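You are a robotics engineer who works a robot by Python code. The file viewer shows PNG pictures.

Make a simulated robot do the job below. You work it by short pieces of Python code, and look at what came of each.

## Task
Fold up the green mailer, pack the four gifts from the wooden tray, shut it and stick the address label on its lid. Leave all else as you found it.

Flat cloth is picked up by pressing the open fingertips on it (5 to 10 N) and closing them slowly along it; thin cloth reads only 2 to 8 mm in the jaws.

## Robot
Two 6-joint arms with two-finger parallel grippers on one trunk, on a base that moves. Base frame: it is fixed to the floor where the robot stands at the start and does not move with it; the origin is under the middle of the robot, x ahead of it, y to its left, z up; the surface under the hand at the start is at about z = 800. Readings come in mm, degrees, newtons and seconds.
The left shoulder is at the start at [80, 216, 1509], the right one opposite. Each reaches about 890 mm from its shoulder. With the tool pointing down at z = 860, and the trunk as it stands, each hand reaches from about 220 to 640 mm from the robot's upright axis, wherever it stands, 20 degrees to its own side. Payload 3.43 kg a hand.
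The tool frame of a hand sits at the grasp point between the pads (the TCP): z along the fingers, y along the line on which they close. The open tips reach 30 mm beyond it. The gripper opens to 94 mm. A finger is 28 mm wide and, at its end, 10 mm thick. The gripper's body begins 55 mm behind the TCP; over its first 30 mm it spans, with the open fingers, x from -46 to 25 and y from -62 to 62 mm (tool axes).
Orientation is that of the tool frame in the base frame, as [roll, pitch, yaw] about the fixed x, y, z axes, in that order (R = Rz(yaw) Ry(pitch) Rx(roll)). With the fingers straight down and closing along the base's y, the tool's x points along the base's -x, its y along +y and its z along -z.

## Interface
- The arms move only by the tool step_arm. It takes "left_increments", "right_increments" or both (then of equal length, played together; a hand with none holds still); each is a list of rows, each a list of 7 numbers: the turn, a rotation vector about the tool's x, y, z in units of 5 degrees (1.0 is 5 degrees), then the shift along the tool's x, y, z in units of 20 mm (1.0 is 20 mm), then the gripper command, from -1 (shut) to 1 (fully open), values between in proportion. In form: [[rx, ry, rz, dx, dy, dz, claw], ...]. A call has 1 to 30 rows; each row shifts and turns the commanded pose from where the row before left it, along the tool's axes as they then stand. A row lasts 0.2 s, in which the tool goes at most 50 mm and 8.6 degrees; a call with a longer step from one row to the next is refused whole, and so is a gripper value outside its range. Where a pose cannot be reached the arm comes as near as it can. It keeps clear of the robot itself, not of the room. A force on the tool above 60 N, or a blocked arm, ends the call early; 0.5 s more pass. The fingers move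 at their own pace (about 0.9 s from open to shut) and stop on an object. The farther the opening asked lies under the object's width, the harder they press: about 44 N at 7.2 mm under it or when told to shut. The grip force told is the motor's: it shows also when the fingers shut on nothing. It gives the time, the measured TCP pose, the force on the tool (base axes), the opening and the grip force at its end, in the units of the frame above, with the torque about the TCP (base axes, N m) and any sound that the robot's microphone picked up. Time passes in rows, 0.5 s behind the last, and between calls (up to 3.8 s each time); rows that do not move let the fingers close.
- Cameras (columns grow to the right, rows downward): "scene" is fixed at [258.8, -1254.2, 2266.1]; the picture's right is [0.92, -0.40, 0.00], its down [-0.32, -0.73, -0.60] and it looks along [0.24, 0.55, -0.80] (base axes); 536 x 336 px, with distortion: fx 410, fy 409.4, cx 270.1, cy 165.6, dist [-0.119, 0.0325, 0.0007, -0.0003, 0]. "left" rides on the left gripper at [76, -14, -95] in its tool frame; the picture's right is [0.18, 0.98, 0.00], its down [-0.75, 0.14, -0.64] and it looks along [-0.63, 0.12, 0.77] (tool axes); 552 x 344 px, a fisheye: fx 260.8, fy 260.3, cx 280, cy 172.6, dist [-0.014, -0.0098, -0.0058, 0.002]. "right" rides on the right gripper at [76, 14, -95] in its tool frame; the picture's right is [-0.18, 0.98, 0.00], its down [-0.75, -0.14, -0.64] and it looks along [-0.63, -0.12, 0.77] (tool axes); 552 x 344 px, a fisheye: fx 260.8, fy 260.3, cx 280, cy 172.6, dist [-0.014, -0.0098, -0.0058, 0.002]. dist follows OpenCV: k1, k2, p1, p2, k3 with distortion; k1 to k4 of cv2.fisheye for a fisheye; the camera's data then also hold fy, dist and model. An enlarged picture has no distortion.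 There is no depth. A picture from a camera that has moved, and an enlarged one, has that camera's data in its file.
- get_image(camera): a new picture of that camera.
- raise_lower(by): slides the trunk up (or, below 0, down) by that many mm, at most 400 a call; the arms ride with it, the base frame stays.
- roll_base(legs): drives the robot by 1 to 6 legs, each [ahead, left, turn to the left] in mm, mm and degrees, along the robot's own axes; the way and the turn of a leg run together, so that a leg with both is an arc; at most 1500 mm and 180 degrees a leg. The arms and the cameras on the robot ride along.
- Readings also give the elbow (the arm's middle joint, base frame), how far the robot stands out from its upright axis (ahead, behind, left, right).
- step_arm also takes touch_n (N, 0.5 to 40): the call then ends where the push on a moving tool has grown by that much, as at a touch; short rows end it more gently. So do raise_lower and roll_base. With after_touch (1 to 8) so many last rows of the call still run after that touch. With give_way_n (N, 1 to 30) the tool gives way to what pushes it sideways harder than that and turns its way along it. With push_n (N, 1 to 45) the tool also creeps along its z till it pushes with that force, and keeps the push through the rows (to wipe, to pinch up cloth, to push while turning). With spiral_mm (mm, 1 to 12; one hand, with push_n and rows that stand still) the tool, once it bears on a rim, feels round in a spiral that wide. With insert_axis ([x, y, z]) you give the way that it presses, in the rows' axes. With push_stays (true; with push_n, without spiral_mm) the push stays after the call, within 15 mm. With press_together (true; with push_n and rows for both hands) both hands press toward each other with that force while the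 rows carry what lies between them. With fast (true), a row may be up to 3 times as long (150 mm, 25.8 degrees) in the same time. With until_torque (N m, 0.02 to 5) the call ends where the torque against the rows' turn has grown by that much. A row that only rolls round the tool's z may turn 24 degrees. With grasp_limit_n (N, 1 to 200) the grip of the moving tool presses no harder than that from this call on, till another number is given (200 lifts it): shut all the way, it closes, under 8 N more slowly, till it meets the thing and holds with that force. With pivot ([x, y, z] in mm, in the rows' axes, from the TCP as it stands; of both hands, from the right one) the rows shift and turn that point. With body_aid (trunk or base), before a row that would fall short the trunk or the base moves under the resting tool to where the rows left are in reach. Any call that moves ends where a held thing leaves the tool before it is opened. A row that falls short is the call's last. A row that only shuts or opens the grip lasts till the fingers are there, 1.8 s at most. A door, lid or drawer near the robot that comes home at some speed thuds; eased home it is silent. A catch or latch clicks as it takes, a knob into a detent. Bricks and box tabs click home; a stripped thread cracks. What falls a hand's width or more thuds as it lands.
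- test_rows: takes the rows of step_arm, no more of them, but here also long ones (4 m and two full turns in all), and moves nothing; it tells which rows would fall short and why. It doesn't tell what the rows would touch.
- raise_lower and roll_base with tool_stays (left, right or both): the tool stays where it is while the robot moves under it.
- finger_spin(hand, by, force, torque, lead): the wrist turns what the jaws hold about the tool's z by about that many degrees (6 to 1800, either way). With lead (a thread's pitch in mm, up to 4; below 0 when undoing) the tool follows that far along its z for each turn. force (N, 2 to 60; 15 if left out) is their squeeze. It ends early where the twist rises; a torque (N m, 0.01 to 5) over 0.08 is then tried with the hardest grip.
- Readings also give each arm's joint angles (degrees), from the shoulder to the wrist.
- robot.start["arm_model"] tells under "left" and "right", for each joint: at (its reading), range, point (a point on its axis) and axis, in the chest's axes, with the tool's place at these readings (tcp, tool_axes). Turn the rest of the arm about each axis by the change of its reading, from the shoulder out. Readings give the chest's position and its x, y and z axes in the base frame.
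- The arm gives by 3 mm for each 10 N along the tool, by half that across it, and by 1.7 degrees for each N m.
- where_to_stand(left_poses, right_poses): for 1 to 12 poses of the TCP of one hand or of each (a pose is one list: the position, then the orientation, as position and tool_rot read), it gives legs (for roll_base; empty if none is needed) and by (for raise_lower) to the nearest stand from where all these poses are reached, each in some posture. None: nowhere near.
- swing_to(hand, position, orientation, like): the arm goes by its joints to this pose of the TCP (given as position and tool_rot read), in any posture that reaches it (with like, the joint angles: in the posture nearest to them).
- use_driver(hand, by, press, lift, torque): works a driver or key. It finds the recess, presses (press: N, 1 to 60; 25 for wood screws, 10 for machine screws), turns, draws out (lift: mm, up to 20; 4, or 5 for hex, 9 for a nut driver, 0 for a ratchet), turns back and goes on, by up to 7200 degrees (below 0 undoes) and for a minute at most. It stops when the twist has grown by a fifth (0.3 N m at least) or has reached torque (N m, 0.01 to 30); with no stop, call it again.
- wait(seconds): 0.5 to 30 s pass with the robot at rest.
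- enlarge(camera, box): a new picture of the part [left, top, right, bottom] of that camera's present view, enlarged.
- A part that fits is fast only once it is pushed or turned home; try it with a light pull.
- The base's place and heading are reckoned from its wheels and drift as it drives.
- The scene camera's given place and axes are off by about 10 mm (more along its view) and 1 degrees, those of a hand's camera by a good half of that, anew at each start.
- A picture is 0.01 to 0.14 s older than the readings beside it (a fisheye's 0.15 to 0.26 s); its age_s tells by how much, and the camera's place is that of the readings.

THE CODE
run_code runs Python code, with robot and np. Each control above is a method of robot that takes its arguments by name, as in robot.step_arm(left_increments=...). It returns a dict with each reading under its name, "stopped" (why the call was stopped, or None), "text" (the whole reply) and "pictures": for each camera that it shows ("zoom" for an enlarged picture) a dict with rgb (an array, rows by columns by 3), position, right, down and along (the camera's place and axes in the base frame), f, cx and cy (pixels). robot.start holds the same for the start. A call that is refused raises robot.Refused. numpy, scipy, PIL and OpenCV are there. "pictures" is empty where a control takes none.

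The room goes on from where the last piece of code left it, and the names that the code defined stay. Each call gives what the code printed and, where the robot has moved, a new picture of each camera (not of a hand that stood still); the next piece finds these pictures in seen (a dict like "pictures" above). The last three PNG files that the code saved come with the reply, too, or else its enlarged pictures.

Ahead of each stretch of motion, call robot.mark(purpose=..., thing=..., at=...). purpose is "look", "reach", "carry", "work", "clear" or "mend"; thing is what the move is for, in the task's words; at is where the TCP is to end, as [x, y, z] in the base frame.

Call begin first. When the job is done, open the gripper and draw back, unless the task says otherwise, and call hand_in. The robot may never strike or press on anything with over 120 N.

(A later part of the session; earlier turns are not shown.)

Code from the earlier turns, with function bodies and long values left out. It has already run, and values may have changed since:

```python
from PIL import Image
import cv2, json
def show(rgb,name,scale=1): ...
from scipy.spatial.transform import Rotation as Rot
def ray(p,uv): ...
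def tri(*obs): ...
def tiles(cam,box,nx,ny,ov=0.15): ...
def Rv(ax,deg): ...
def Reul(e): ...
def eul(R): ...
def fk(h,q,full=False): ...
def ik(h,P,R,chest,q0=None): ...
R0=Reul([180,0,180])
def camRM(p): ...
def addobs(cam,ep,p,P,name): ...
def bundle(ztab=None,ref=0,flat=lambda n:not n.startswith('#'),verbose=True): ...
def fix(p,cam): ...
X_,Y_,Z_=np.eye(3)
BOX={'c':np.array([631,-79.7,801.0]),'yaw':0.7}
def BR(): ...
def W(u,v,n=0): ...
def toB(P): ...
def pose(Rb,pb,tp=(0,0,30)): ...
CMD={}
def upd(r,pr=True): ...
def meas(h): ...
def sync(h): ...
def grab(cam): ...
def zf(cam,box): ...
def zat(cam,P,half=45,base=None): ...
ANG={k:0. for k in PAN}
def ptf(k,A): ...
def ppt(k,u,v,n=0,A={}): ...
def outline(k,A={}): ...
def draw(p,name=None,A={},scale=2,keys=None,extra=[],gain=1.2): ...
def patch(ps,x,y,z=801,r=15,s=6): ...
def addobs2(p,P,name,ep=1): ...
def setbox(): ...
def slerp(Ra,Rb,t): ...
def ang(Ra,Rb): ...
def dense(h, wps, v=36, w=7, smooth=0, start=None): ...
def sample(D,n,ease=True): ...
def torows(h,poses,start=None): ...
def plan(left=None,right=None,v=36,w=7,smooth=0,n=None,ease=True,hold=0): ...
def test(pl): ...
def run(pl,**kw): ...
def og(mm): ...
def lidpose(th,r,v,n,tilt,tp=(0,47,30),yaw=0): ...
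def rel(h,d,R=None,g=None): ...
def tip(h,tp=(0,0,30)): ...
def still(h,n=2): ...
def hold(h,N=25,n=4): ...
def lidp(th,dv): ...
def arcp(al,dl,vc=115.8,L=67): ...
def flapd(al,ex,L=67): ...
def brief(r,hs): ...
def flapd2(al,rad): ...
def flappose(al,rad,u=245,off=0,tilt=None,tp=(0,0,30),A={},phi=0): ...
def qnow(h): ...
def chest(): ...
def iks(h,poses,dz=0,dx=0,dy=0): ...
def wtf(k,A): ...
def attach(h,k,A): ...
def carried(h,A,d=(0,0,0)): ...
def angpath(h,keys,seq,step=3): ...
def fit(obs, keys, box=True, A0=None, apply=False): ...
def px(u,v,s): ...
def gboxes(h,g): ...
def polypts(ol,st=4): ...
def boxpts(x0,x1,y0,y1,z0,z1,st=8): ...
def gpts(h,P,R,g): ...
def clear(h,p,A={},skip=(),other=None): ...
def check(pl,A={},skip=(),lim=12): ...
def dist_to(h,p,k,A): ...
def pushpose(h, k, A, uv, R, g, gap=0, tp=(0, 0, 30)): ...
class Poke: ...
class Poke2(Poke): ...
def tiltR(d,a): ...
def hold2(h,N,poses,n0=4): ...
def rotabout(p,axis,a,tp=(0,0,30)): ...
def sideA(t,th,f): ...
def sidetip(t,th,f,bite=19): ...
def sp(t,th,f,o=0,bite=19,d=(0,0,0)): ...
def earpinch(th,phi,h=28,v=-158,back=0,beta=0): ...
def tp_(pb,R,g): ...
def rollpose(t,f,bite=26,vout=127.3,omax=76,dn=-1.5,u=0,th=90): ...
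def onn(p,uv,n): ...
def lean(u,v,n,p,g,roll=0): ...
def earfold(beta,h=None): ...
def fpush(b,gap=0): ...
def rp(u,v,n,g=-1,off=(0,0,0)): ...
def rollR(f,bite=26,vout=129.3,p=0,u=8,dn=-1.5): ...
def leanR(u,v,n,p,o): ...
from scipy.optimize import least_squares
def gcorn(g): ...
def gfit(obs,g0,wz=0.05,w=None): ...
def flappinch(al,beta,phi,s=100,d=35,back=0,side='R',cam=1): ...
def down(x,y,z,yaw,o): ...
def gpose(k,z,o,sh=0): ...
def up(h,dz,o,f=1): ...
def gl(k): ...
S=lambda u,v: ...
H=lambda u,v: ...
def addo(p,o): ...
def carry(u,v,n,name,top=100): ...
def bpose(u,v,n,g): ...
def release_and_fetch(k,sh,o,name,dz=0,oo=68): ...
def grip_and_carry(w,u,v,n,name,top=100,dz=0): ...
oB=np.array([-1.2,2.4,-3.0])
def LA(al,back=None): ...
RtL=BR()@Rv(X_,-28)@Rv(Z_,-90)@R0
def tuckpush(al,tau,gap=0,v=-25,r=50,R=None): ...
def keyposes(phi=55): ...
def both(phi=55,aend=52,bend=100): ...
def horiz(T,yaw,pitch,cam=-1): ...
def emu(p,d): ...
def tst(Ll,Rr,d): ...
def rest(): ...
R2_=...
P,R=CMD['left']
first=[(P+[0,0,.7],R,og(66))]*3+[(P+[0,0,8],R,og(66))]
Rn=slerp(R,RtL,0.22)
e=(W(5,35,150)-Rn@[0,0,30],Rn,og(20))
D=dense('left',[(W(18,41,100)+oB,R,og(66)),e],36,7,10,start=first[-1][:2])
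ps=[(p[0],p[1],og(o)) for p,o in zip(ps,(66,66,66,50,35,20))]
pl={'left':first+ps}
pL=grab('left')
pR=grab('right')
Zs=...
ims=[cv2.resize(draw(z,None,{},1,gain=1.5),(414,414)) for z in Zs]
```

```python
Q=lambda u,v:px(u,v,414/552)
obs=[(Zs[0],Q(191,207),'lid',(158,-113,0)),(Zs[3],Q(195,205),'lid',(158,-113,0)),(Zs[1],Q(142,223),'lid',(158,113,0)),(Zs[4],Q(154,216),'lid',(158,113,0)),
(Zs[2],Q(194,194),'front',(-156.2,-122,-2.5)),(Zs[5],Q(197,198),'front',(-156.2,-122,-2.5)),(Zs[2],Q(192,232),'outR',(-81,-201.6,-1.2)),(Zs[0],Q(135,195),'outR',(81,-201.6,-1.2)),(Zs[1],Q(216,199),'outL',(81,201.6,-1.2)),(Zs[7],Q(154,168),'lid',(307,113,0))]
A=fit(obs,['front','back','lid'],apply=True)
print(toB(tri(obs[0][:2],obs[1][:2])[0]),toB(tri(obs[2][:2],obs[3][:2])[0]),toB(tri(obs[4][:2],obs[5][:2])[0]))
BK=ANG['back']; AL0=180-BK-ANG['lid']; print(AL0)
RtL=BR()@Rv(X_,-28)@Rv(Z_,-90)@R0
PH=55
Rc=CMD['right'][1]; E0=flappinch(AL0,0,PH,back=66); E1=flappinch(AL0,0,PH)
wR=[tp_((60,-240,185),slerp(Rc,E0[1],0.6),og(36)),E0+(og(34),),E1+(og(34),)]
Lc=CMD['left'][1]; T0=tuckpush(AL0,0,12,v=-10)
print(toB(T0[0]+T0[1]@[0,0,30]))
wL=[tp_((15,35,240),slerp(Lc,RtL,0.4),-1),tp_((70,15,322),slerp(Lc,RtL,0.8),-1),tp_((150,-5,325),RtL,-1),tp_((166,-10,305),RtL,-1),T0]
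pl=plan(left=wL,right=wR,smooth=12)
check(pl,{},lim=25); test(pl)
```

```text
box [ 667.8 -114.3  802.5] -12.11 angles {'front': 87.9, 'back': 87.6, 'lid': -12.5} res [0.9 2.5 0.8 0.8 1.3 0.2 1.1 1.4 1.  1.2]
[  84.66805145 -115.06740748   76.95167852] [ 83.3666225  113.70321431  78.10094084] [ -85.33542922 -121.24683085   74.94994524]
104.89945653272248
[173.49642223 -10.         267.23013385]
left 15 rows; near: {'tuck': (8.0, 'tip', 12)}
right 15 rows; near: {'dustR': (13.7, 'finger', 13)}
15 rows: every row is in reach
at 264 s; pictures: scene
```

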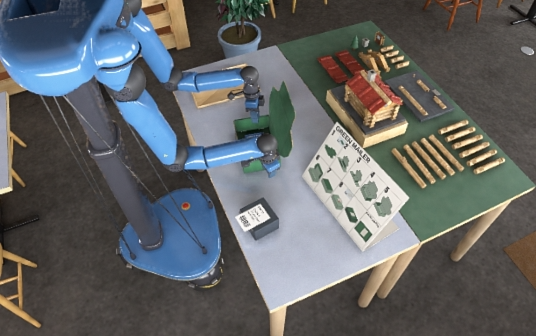

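```python
def fp(al,beta,side,back=0,s=91,d=30,phi=55): return flappinch(al,beta,phi,s=s,d=d,back=back,side=side)
E0=fp(AL0,0,'R',back=68); E1=fp(AL0,0,'R')
wR=[tp_((60,-240,180),slerp(Rc,E0[1],0.6),og(36)),E0+(og(34),),E1+(og(34),)]
wL=[tp_((15,35,240),slerp(Lc,RtL,0.4),-1),tp_((70,15,326),slerp(Lc,RtL,0.8),-1),tp_((155,-5,330),RtL,-1),tp_((172,-10,308),RtL,-1),T0]
pl=plan(left=wL,right=wR,smooth=12,hold=1)
check(pl,{},lim=25); test(pl)
robot.mark(purpose='reach',thing='lid of the green mailer: its right dust flap and its tuck',at=E1[0].round().tolist())
r=run(pl,grasp_limit_n=200)
pL=grab('left'); pR=grab('right')
draw(pL,'l.png',{},2); draw(pR,'r.png',{},2)
```

```text
left 16 rows; near: {'tuck': (11.5, 'finger', 13)}
right 16 rows; near: {'dustR': (13.7, 'finger', 13)}
16 rows: every row is in reach
t 267.9 stopped: None []
   left P [ 838.  -145.9 1094.1] c-m [ 0.3 -0.8  2.1] 0.2 F [0.3, 0.0, 0.3] T [0.01, 0.03, 0.03] open 0.0 30.7 q [-9, 42, 0, 57, 28, -95, -80]
   right P [ 742.4 -303.8  983.4] c-m [-0.2  0.8 -0.2] 0.1 F [0.7, 0.1, 0.4] T [-0.01, 0.03, 0.01] open 34.1 0.1 q [10, 43, 0, 23, 52, -91, -102]
at 268 s; pictures: scene, right, left, l.png, r.png
```

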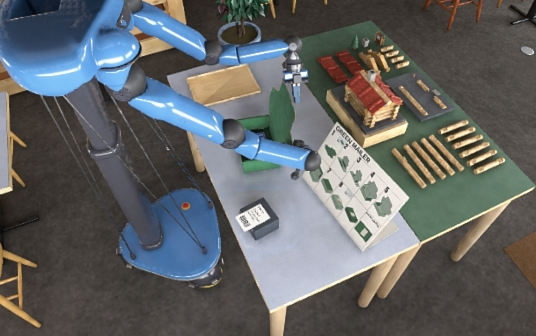

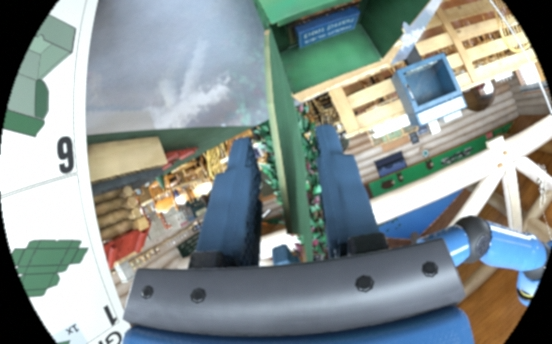

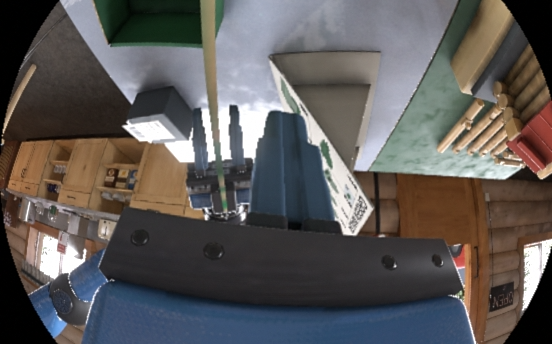

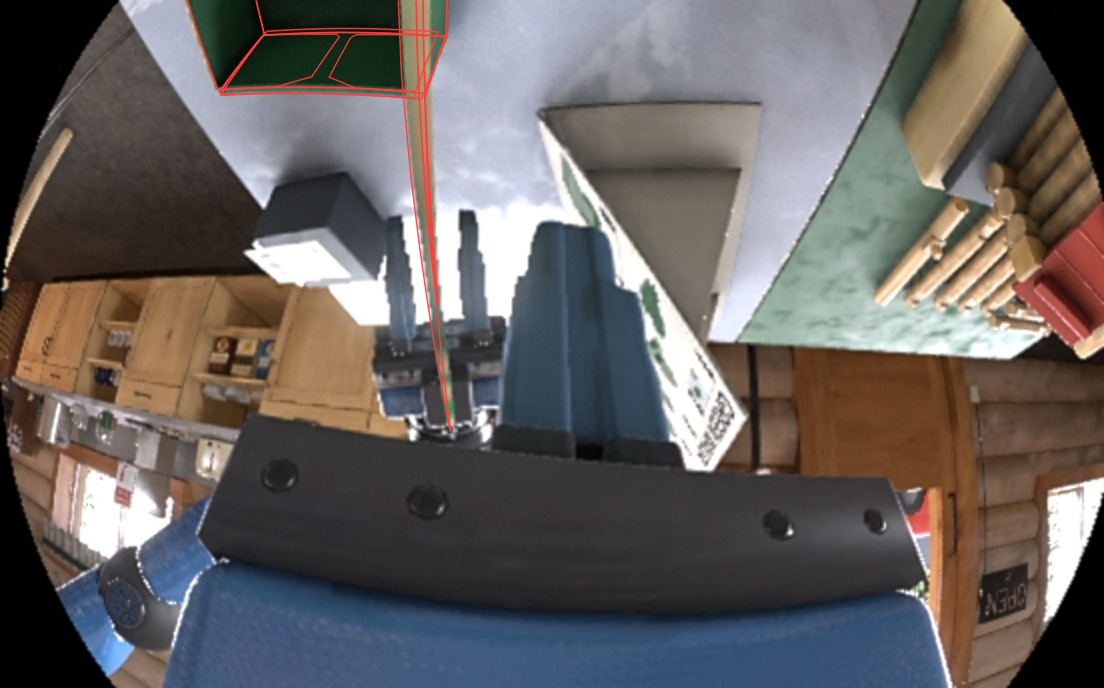

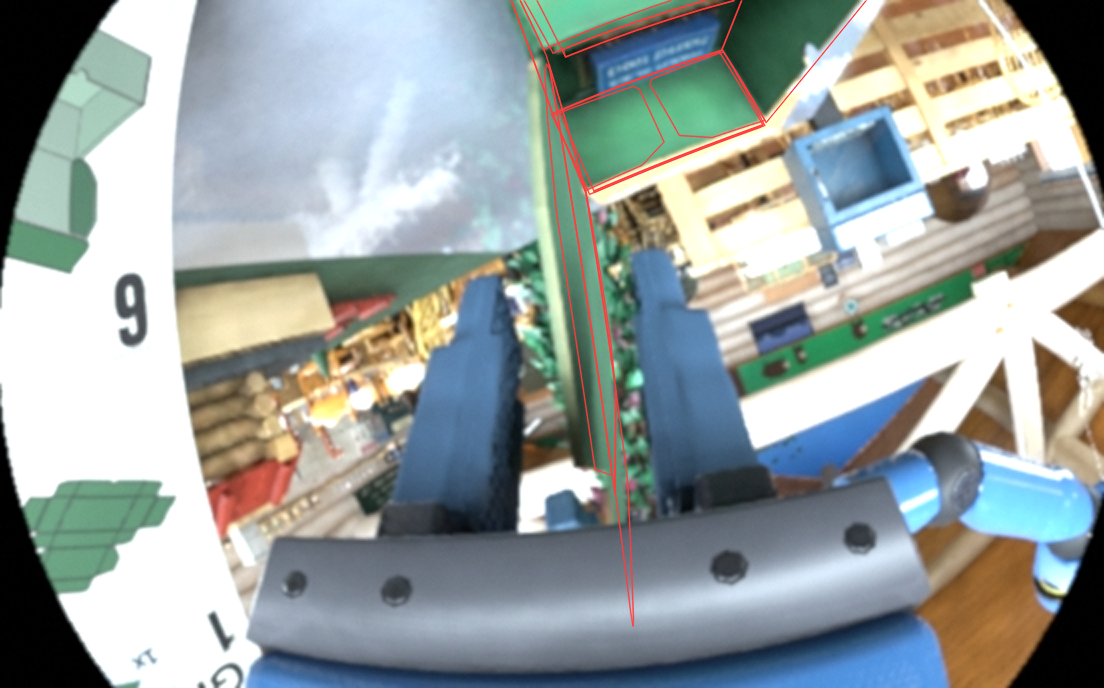

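```python
robot.mark(purpose='work',thing='tuck flap of the green mailer: fold it forward',at=tuckpush(97,110,v=-30)[0].round().tolist())
r=run({'right':[CMD['right']+(-1,)]*3},grasp_limit_n=30)
sq=[(AL0,0,6,-20),(104,3,0,-28),(103,11,0,-30),(102,20,0,-30),(101,30,0,-30),(100,40,0,-30),(99,50,0,-30),(98,60,0,-30),(97,70,0,-30),(97,80,0,-30),(97,90,0,-30),(97,99,0,-30),(97,106,0,-30),(97,110,0,-30),(97,110,0,-30)]
pl={'left':[tuckpush(a,t,g,v=v) for a,t,g,v in sq],'right':[fp(a,0,'R')+(-1,) for a,t,g,v in sq]}
check(pl,lambda i:dict(LA(sq[i][0]),tuck=sq[i][1]),lim=25); test(pl)
r=run(pl)
A=dict(LA(97),tuck=108)
pL=grab('left'); pR=grab('right')
draw(pL,'l.png',A,2); draw(pR,'r.png',A,2)
```

```text
t 270.4 stopped: None []
   left P [ 837.8 -145.6 1094.3] c-m [ 0.5 -1.1  1.9] 0.2 F [0.3, -0.1, 0.0] T [0.0, 0.01, -0.04] open 0.0 30.6 q [-9, 42, 0, 57, 28, -95, -79]
   right P [ 742.7 -303.5  983.8] c-m [-0.5  0.5 -0.6] 0.1 F [1.0, -0.1, 0.9] T [-0.09, -0.04, -0.06] open 6.1 40.7 q [10, 43, 0, 23, 52, -90, -102]
left 15 rows; near: {'tuck': (0.0, 'finger', 1)}
right 15 rows; near: {'dustR': (-1.3, 'finger', 0), 'lid': (20.7, 'tip', 0)}
15 rows: every row is in reach
t 273.5 stopped: None []
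   left P [ 714.9 -142.2 1067. ] c-m [-0.4  1.6 -5. ] 0.9 F [1.6, -5.7, 7.4] T [-0.22, -0.08, -0.03] open 0.0 31.1 q [-13, 20, 0, 89, 29, -101, -71]
   right P [ 726.1 -297.8  987.5] c-m [ 1.9 -2.1 -1.3] 1.3 F [-1.4, 6.3, 2.6] T [-0.51, -0.09, 0.24] open 6.4 40.8 q [10, 30, 0, 48, 52, -94, -99]
at 274 s; pictures: scene, right, left, l.png, r.png
```

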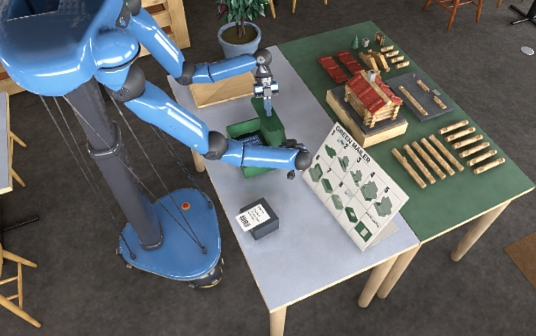

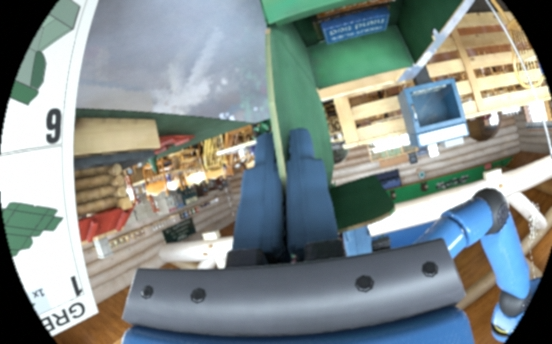

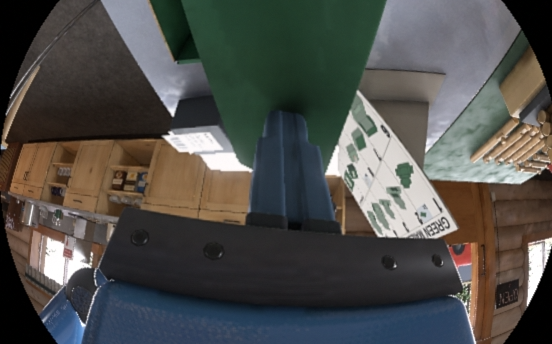

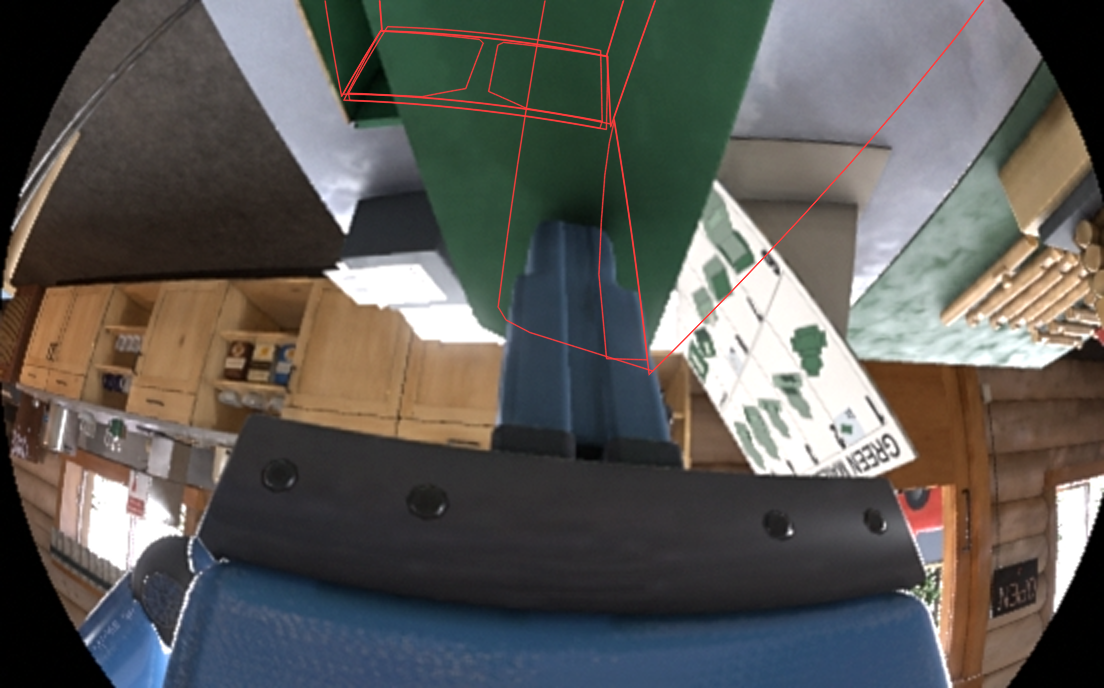

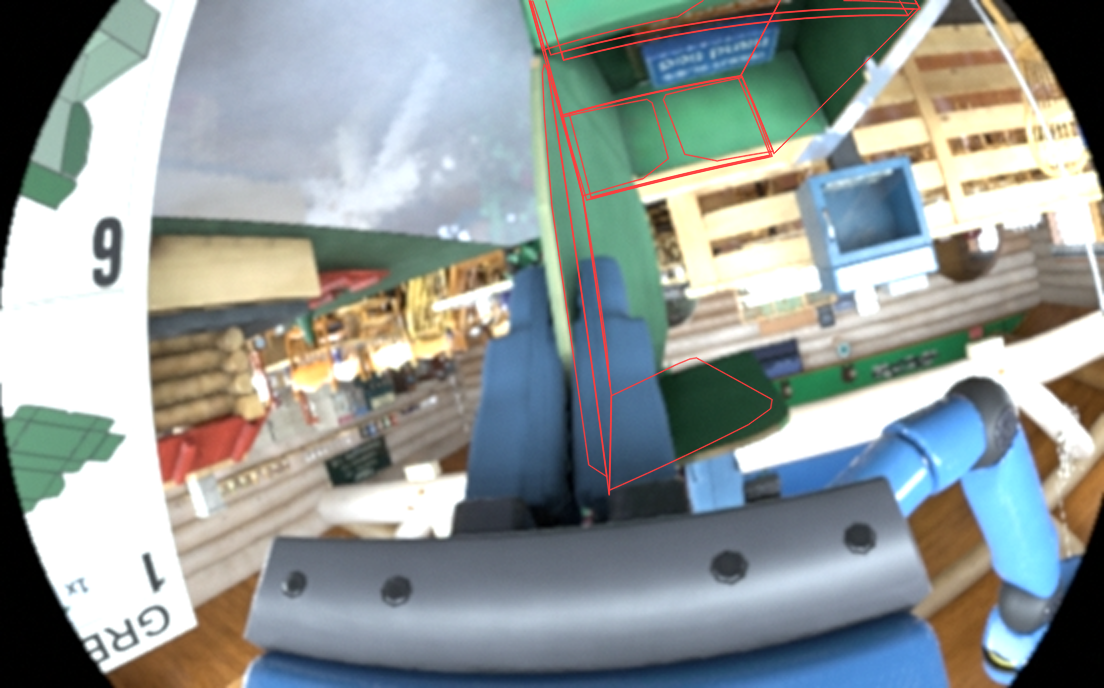

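```python
zS=zf('scene',[215,85,305,185]); show(np.clip(zS['rgb']*1.4,0,255).astype(np.uint8),'z1.png',2.2)
z0=zf('right',[255,0,475,110]); show(np.clip(z0['rgb']*1.2,0,255).astype(np.uint8),'z2.png',2)
z1=zf('right',[290,150,410,250]); show(np.clip(z1['rgb']*1.4,0,255).astype(np.uint8),'z3.png',1.6)
```

```text
at 274 s; pictures: z1.png, z2.png, z3.png
```

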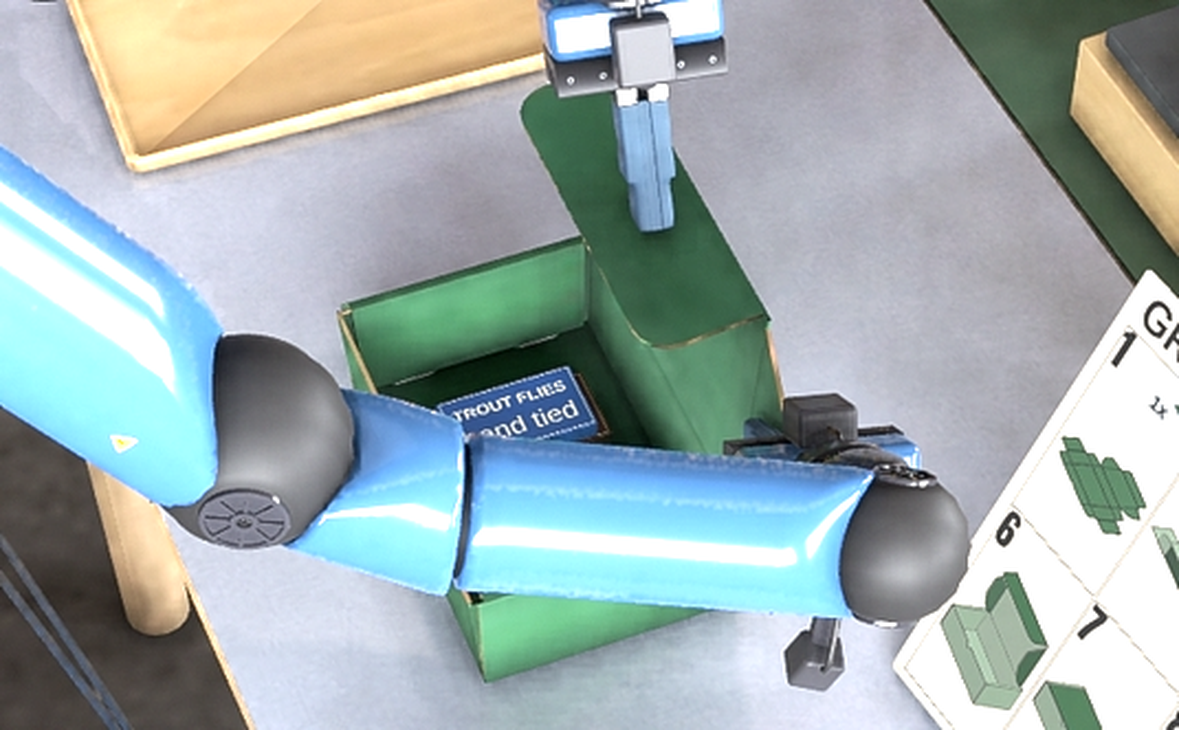

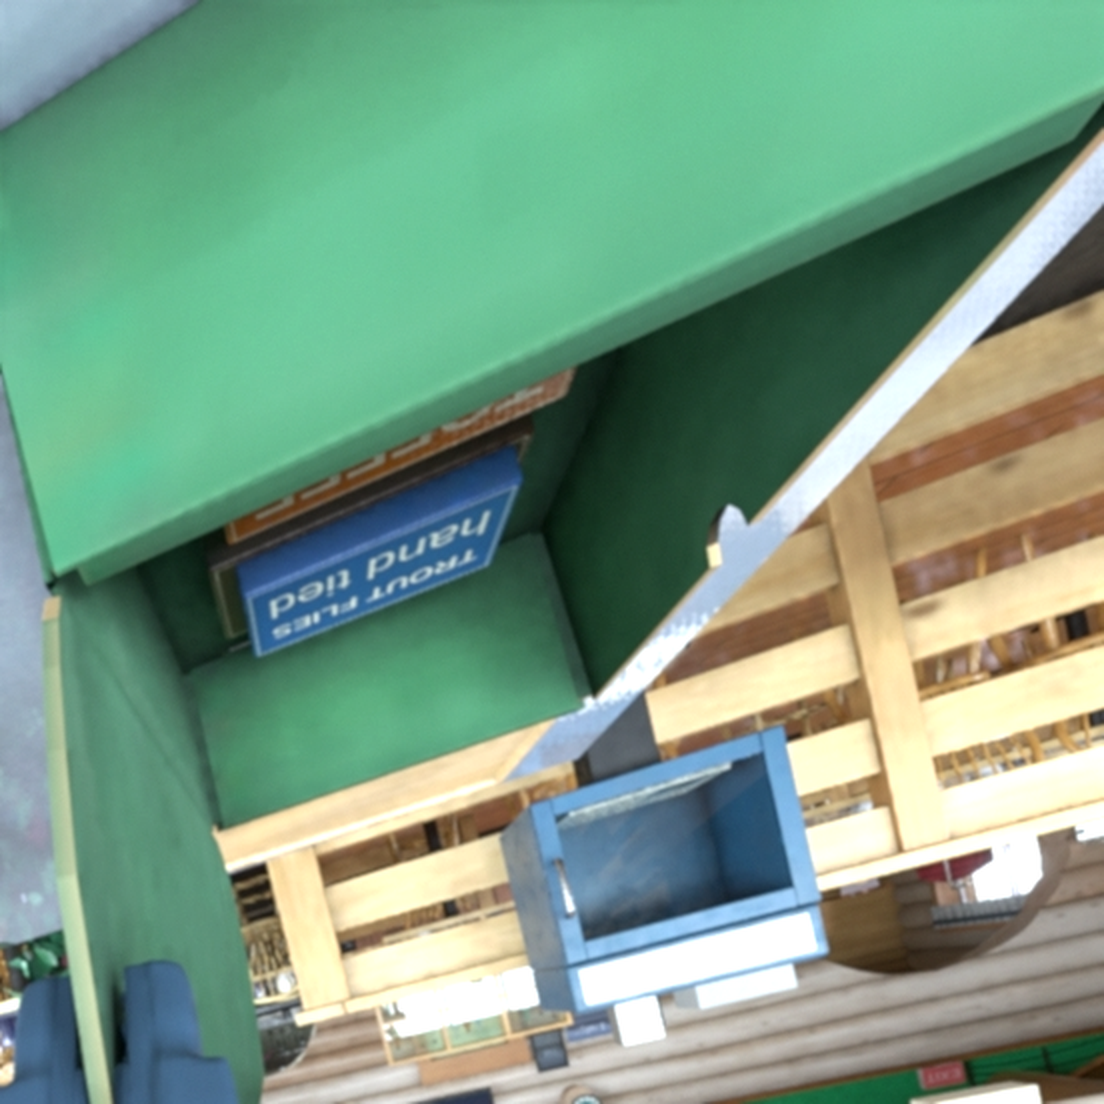

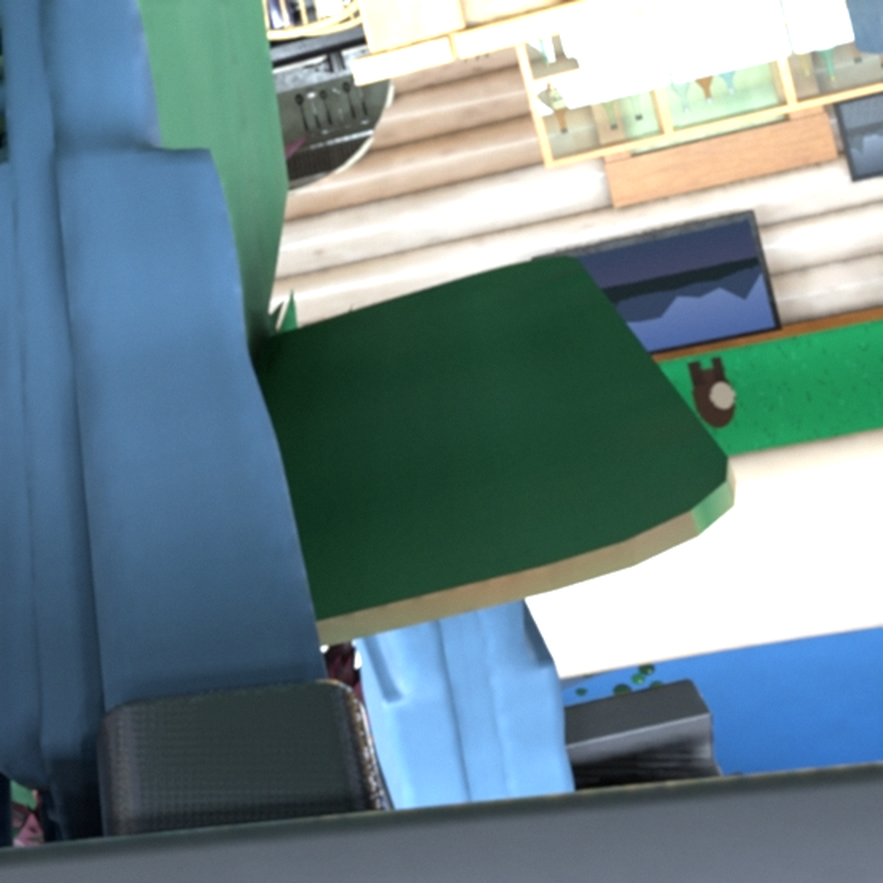

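```python
T6=lambda u,v:px(u,v,1.6)
obs=[(z0,H(594,698),'front',(-156.2,122,0)),(z0,H(541,531),'floor',(-79,116.3,0)),(z0,H(218,829),'inL',(77,207.7,-2.5)),(z0,H(52,578),'outR',(81,-201.6,-2.5)),(z0,H(1075,138),'inR',(-77,-207.7,-2.5)),
(z1,T6(728,458),'tuck',(384.7,-94.4,0)),(z1,T6(578,257),'tuck',(384.7,94.4,0)),
(zS,S(341,313),'front',(-156.2,122,-1.2)),(zS,S(486,682),'floor',(-81,-125,-2)),(zS,S(583,238),'outL',(81,201.6,-1.2)),(zS,S(768,318),'lid',(314,-114,-1.2)),(zS,S(639,336),'tuck',(384.7,-94.4,-2.5)),(zS,S(521,112),'tuck',(384.7,94.4,-2.5))]
BOX0=dict(c=BOX['c'].copy(),yaw=BOX['yaw'])
A=fit(obs,['front','lid','tuck'],A0=dict(LA(97),tuck=100),apply=True)
Rw,tw=wtf('lid',{}); Pm,Rm=meas('right'); print('R tip in lid frame',(Rw.T@(tip('right')-tw)-[156.555,0,0]).round(1),(Rw.T@Rm).round(3))
draw(z0,'z2.png',{},1.5); draw(zS,'z1.png',{},2,gain=1.3)
```

```text
box [ 644.8 -128.7  802.5] -1.75 angles {'front': 87.3, 'lid': -4.3, 'tuck': 103.9} res [3.1 1.6 3.7 2.1 3.5 2.1 1.  1.6 2.3 3.  2.8 1.3 2.2]
R tip in lid frame [  91.  -142.3    5.3] [[-0.821 -0.003 -0.571]
 [-0.563  0.172  0.808]
 [ 0.096  0.985 -0.143]]
at 274 s; pictures: z2.png, z1.png
```

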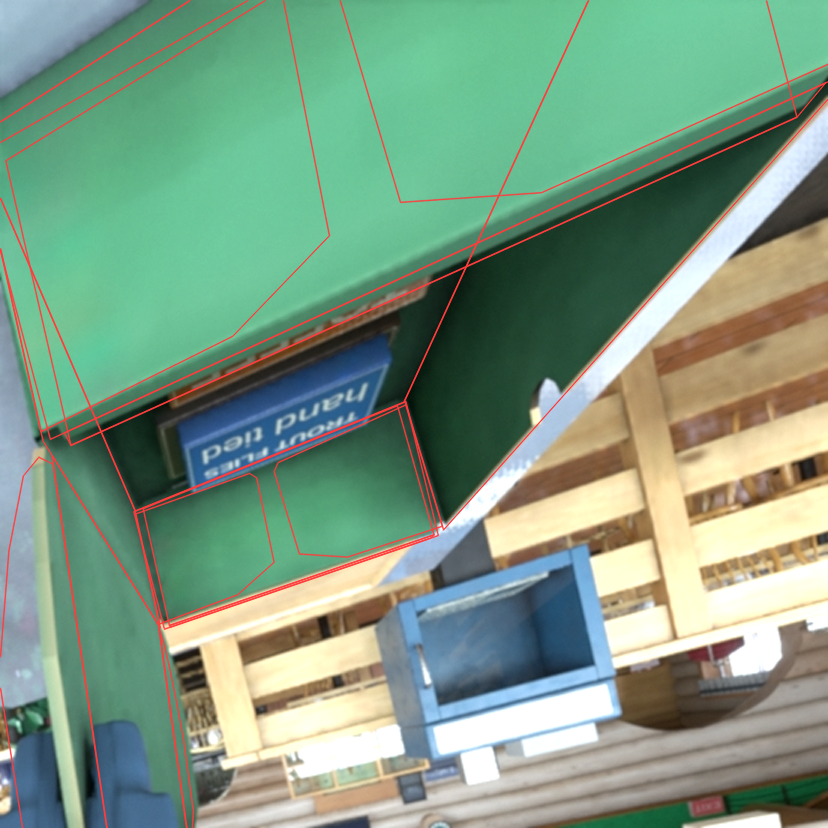

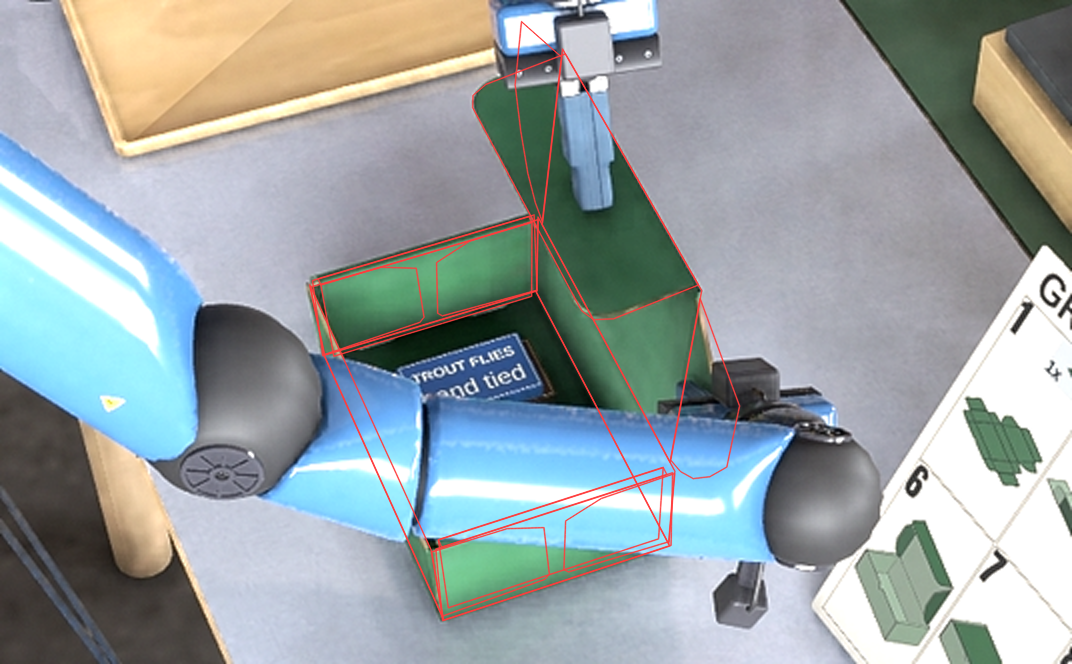

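```python
ANG['dustR']=10; AL=180-BK-ANG['lid']; print(AL,toB(tip('left')))
Lc=CMD['left'][1]; E0=fp(AL,0,'L',back=72); E1=fp(AL,0,'L')
b=toB(tip('left'))
wL=[tp_((b[0],b[1],b[2]+14),Lc,-1),tp_((b[0]+6,b[1]+3,b[2]+36),Lc,-1),tp_((b[0]+14,b[1]+25,290),Lc,-1),tp_((75,120,292),slerp(Lc,E0[1],0.5),og(30)),tp_((92,215,255),slerp(Lc,E0[1],0.9),og(40)),E0+(og(40),)]
pl=plan(left=wL,smooth=8,v=30)
pl['left']=[tp_((b[0],b[1],b[2]+4),Lc,-1)]+plan(left=wL,smooth=8,v=30)['left']
check(pl,dict(tuck=66),lim=25); test(pl)
print([toB(p[0]+p[1]@[0,0,30]).round().astype(int).tolist() for p in pl['left']])
sq=[(AL,0,10),(95,20,25),(93,40,43),(90,60,62),(87,80,81),(84,100,100),(75,100,100),(65,100,100),(54,100,100)]
test({'left':[pl['left'][4],E0+(0,)]+[fp(a,bl,'L')+(0,) for a,bl,br in sq]+[fp(54,100,'L',back=30)+(0,),fp(54,96,'L',back=62)+(0,)],'right':[CMD['right']+(-1,)]*2+[fp(a,br,'R')+(0,) for a,bl,br in sq]+[fp(54,100,'R',back=30)+(0,),fp(54,96,'R',back=62)+(0,)]})
```

```text
96.71625899638414 [ 68.06019244 -25.60943101 238.18705792]
left 15 rows; near: {'tuck': (-6.7, 'tip', 0), 'lid': (19.8, 'tip', 0)}
15 rows: every row is in reach
[[68, -26, 242], [68, -25, 247], [74, -21, 273], [81, 0, 289], [80, 26, 290], [79, 52, 291], [77, 79, 291], [76, 105, 292], [77, 131, 288], [81, 155, 278], [85, 179, 269], [90, 203, 260], [95, 211, 239], [98, 206, 218], [100, 203, 208]]
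13 rows: every row is in reach
at 274 s; pictures: scene
```

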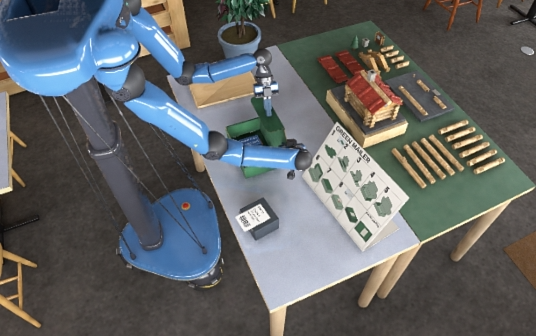

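```python
robot.mark(purpose='reach',thing='left dust flap of the green mailer',at=E1[0].round().tolist())
r=run(pl)
ANG['tuck']=66
pL=grab('left'); pR=grab('right')
draw(pL,'l.png',{},2); draw(pR,'r.png',{},2)
zS=zf('scene',[215,85,305,185]); draw(zS,'z1.png',{},2,gain=1.3)
```

```text
t 277.3 stopped: None []
   left P [ 753.8   94.9 1027.5] c-m [-0.   1.1 -0.2] 0.1 F [1.0, 0.7, -0.1] T [0.03, 0.03, -0.03] open 39.9 0.0 q [25, 22, 0, 68, 53, -107, -94]
   right P [ 728.1 -299.9  987. ] c-m [-0.1 -0.  -0.8] 0.8 F [0.6, -0.6, 2.7] T [-0.34, 0.13, 0.08] open 6.2 40.5 q [10, 30, 0, 48, 52, -94, -99]
at 277 s; pictures: scene, left, l.png, r.png, z1.png
```

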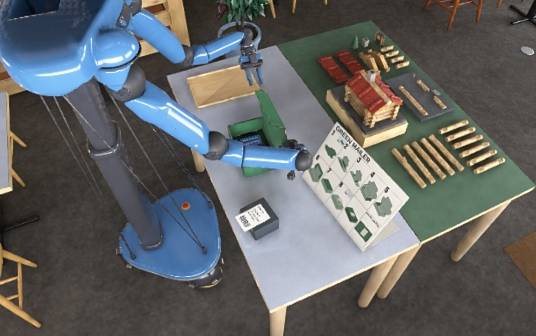

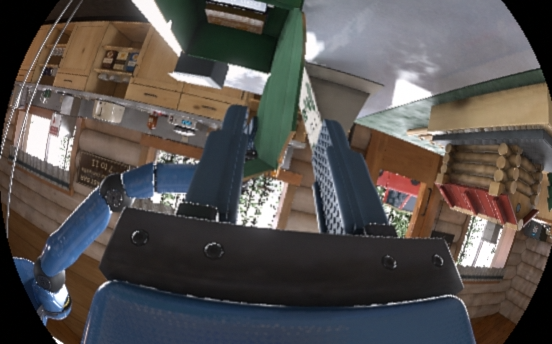

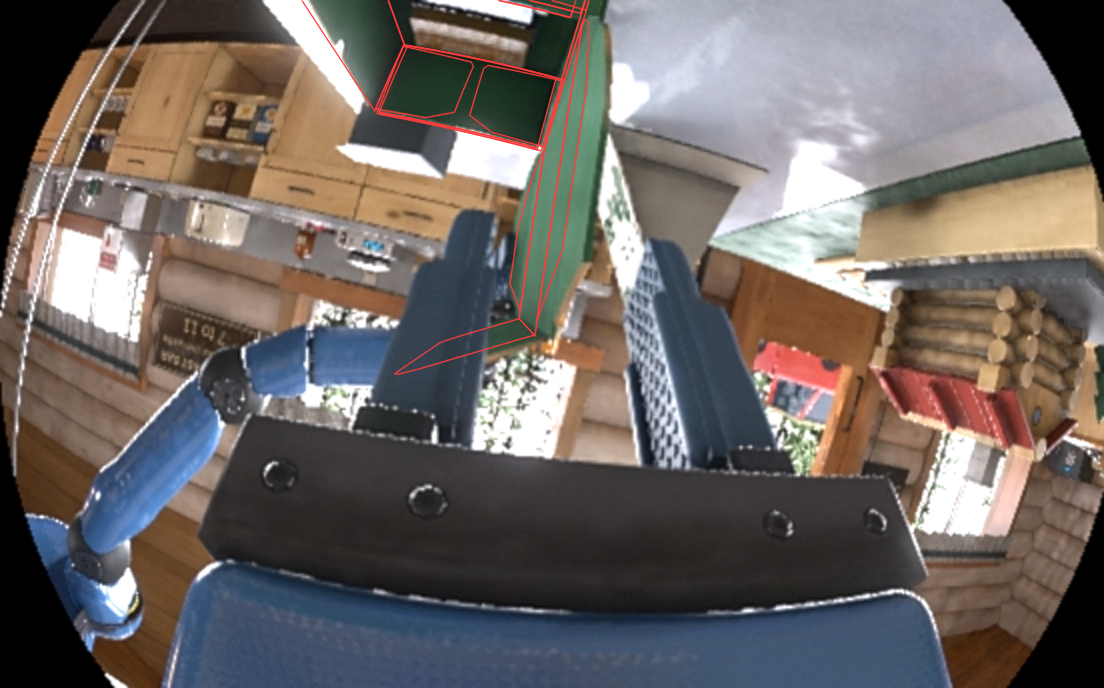

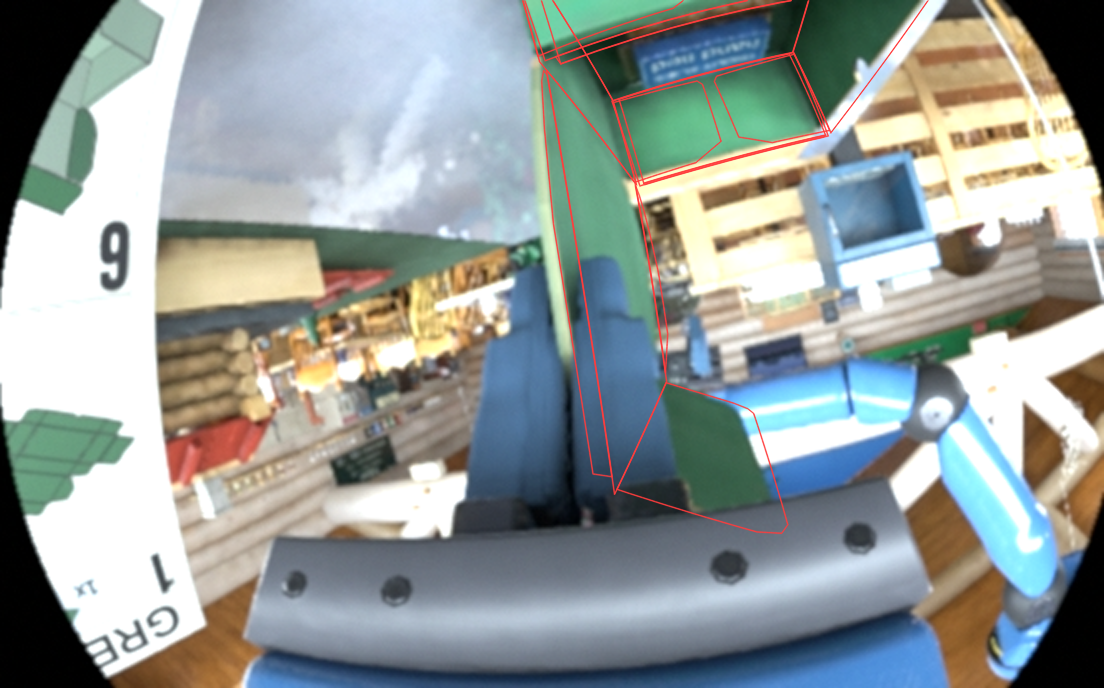

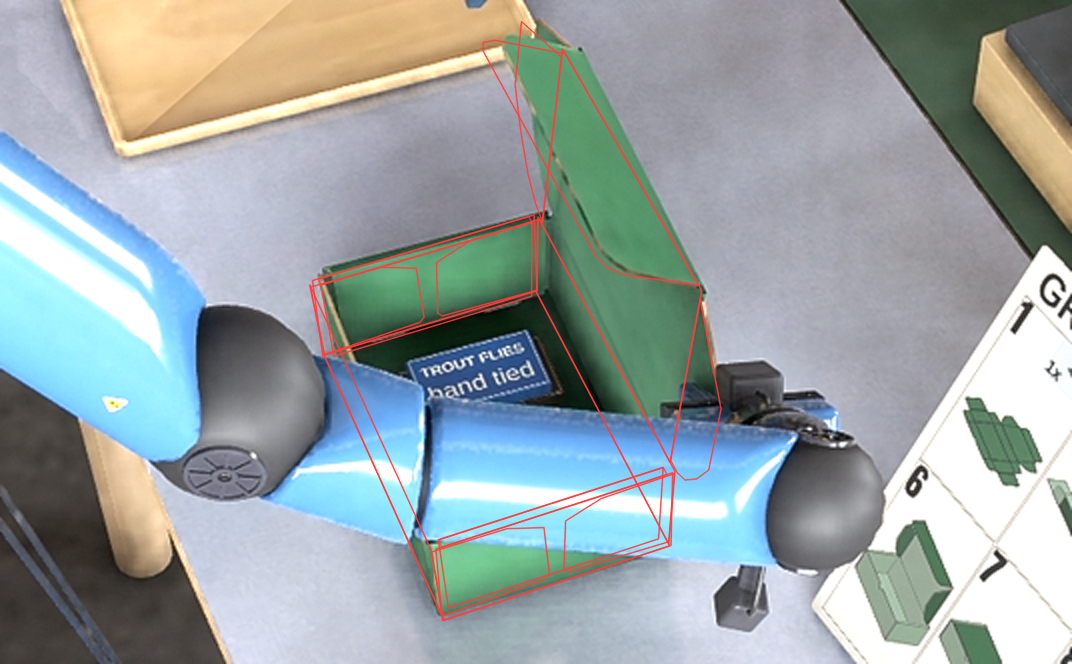

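```python
Zs=[zf('left',[260,115,320,180]),zf('left',[275,0,325,35]),zf('left',[165,30,215,70]),zf('right',[390,45,435,85]),zf('right',[255,12,295,50]),zf('right',[300,75,340,110])]
ims=[cv2.resize(draw(z,None,{},1,gain=1.2),(552,552)) for z in Zs]
Image.fromarray(np.vstack([np.hstack(ims[i:i+3]) for i in (0,3)])).save('z1.png')
```

```text
at 277 s; pictures: z1.png
```

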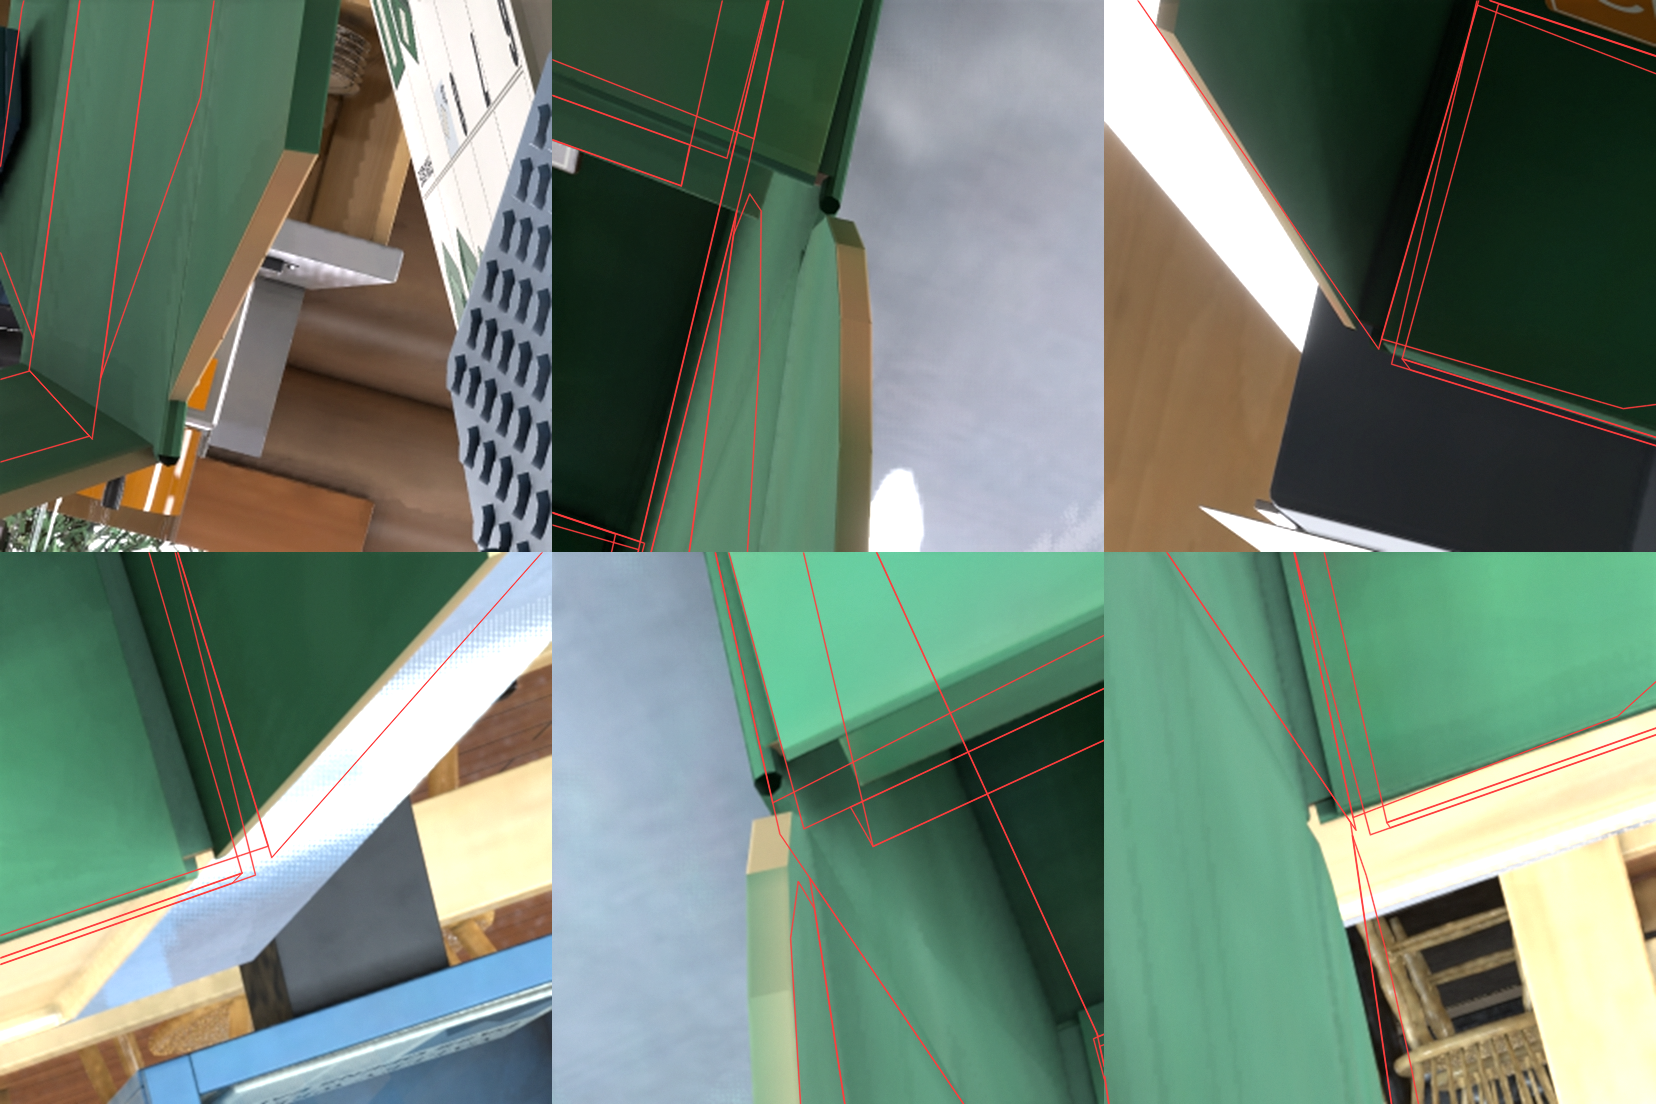

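```python
obs=[(Zs[0],(302,153),'dustL',(282.3,181.9,-1.2)),(Zs[0],(168,459),'lid',(314.1,114,-1.2)),(Zs[1],(277,205),'back',(156.55,122,-1.2)),(Zs[1],(213,218),'inL',(77,207.7,-2.5)),(Zs[2],(246,327),'front',(-156.2,-122,-1.2)),
(Zs[3],(220,305),'front',(-156.2,122,-1.2)),(Zs[4],(216,231),'back',(156.55,-122,-1.2)),(Zs[4],(310,235),'inR',(77,-207.7,-2.5)),(Zs[5],(208,255),'back',(156.55,122,-1.2))]
A=fit(obs,['front','back','lid','dustL'],apply=True)
BK=ANG['back']; AL=180-BK-ANG['lid']; print(AL)
Rw,tw=wtf('lid',{}); Pm,Rm=meas('right'); print('R tip in lid frame',(Rw.T@(tip('right')-tw)-[156.555,0,0]).round(1),(Rw.T@Rm).round(3))
print(toB(tri(obs[2][:2],obs[8][:2])[0]),tri(obs[2][:2],obs[8][:2])[1])
E1=fp(AL,ANG['dustL'],'L'); print(E1[0]-CMD['left'][0])
```

```text
box [ 649.3 -130.3  802.5] -4.28 angles {'front': 85.4, 'back': 89.4, 'lid': -6.6, 'dustL': 2.2} res [1.3 0.7 2.  3.8 1.5 3.5 1.5 3.  6. ]
97.25149925997677
R tip in lid frame [  91.3 -138.9   -0.2] [[-0.821 -0.005 -0.571]
 [-0.566  0.137  0.813]
 [ 0.075  0.991 -0.115]]
[ 81.41162742 118.64573234  71.85382591] [1.7, 1.7]
[  1.46041357 -64.81408146 -40.81375442]
at 277 s; pictures: none, as the robot has not moved
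```

```python
def flapT(side,s=91,d=30,phi=55):
    sg=-1 if side=='R' else 1; f=np.radians(phi); zt=np.array([-np.cos(f),-sg*np.sin(f),0]); xt=np.array([-np.sin(f),sg*np.cos(f),0])
    return np.c_[xt,np.cross(zt,xt),zt],np.array([156.555+s,sg*(114.31+d),-1.3])
def lidfromR(beta):
    Rt,pt=flapT('R'); Rm=meas('right')[1]; Rf=Rm@Rt.T; tf=tip('right')-Rf@pt
    h=np.array([0,-114.31,-1.25]); Ri=Rv([-1,0,0],beta); Rl=Rf@Ri.T; return Rl,tf+Rf@h-Rl@h
def res(x):
    Rl,tl=lidfromR(x[0]); h=np.array([0,114.31,-1.25]); r=[]
    for (p,uv),q in ((obs[0][:2],h+Rv(X_,x[1])@(np.array([282.3,181.9,-1.25])-h)),(obs[1][:2],np.array([314.1,114,-1.25])),(obs[2][:2],np.array([156.55,122,-1.25]))):
        o,d=ray(p,uv); e=Rl@q+tl-o; r+=list(e-d*(e@d))
    return np.array(r)
s_=least_squares(res,[8,0]); print(s_.x,res(s_.x).reshape(-1,3).round(1))
Rl,tl=lidfromR(s_.x[0]); Rw,tw=wtf('lid',{})
for q in ((156.55,-114,0),(156.55,114,0),(247,114,0),(314,114,0)): print(q,toB(Rl@q+tl).round(1),toB(Rw@q+tw).round(1))
```

```text
[8.73416468 1.88113016] [[-0.1  0.1 -0.7]
 [ 0.2  0.   0.6]
 [-0.2  0.2 -0.3]]
(156.55, -114, 0) [  84.3 -108.7   76.5] [  80.8 -114.    76.5]
(156.55, 114, 0) [ 81.1 119.3  77.4] [ 80.8 114.   76.5]
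(247, 114, 0) [ 92.1 119.1 167.2] [ 92.2 114.  166.3]
(314, 114, 0) [100.2 118.9 233.7] [100.7 114.  232.7]
at 277 s; pictures: none, as the robot has not moved
```

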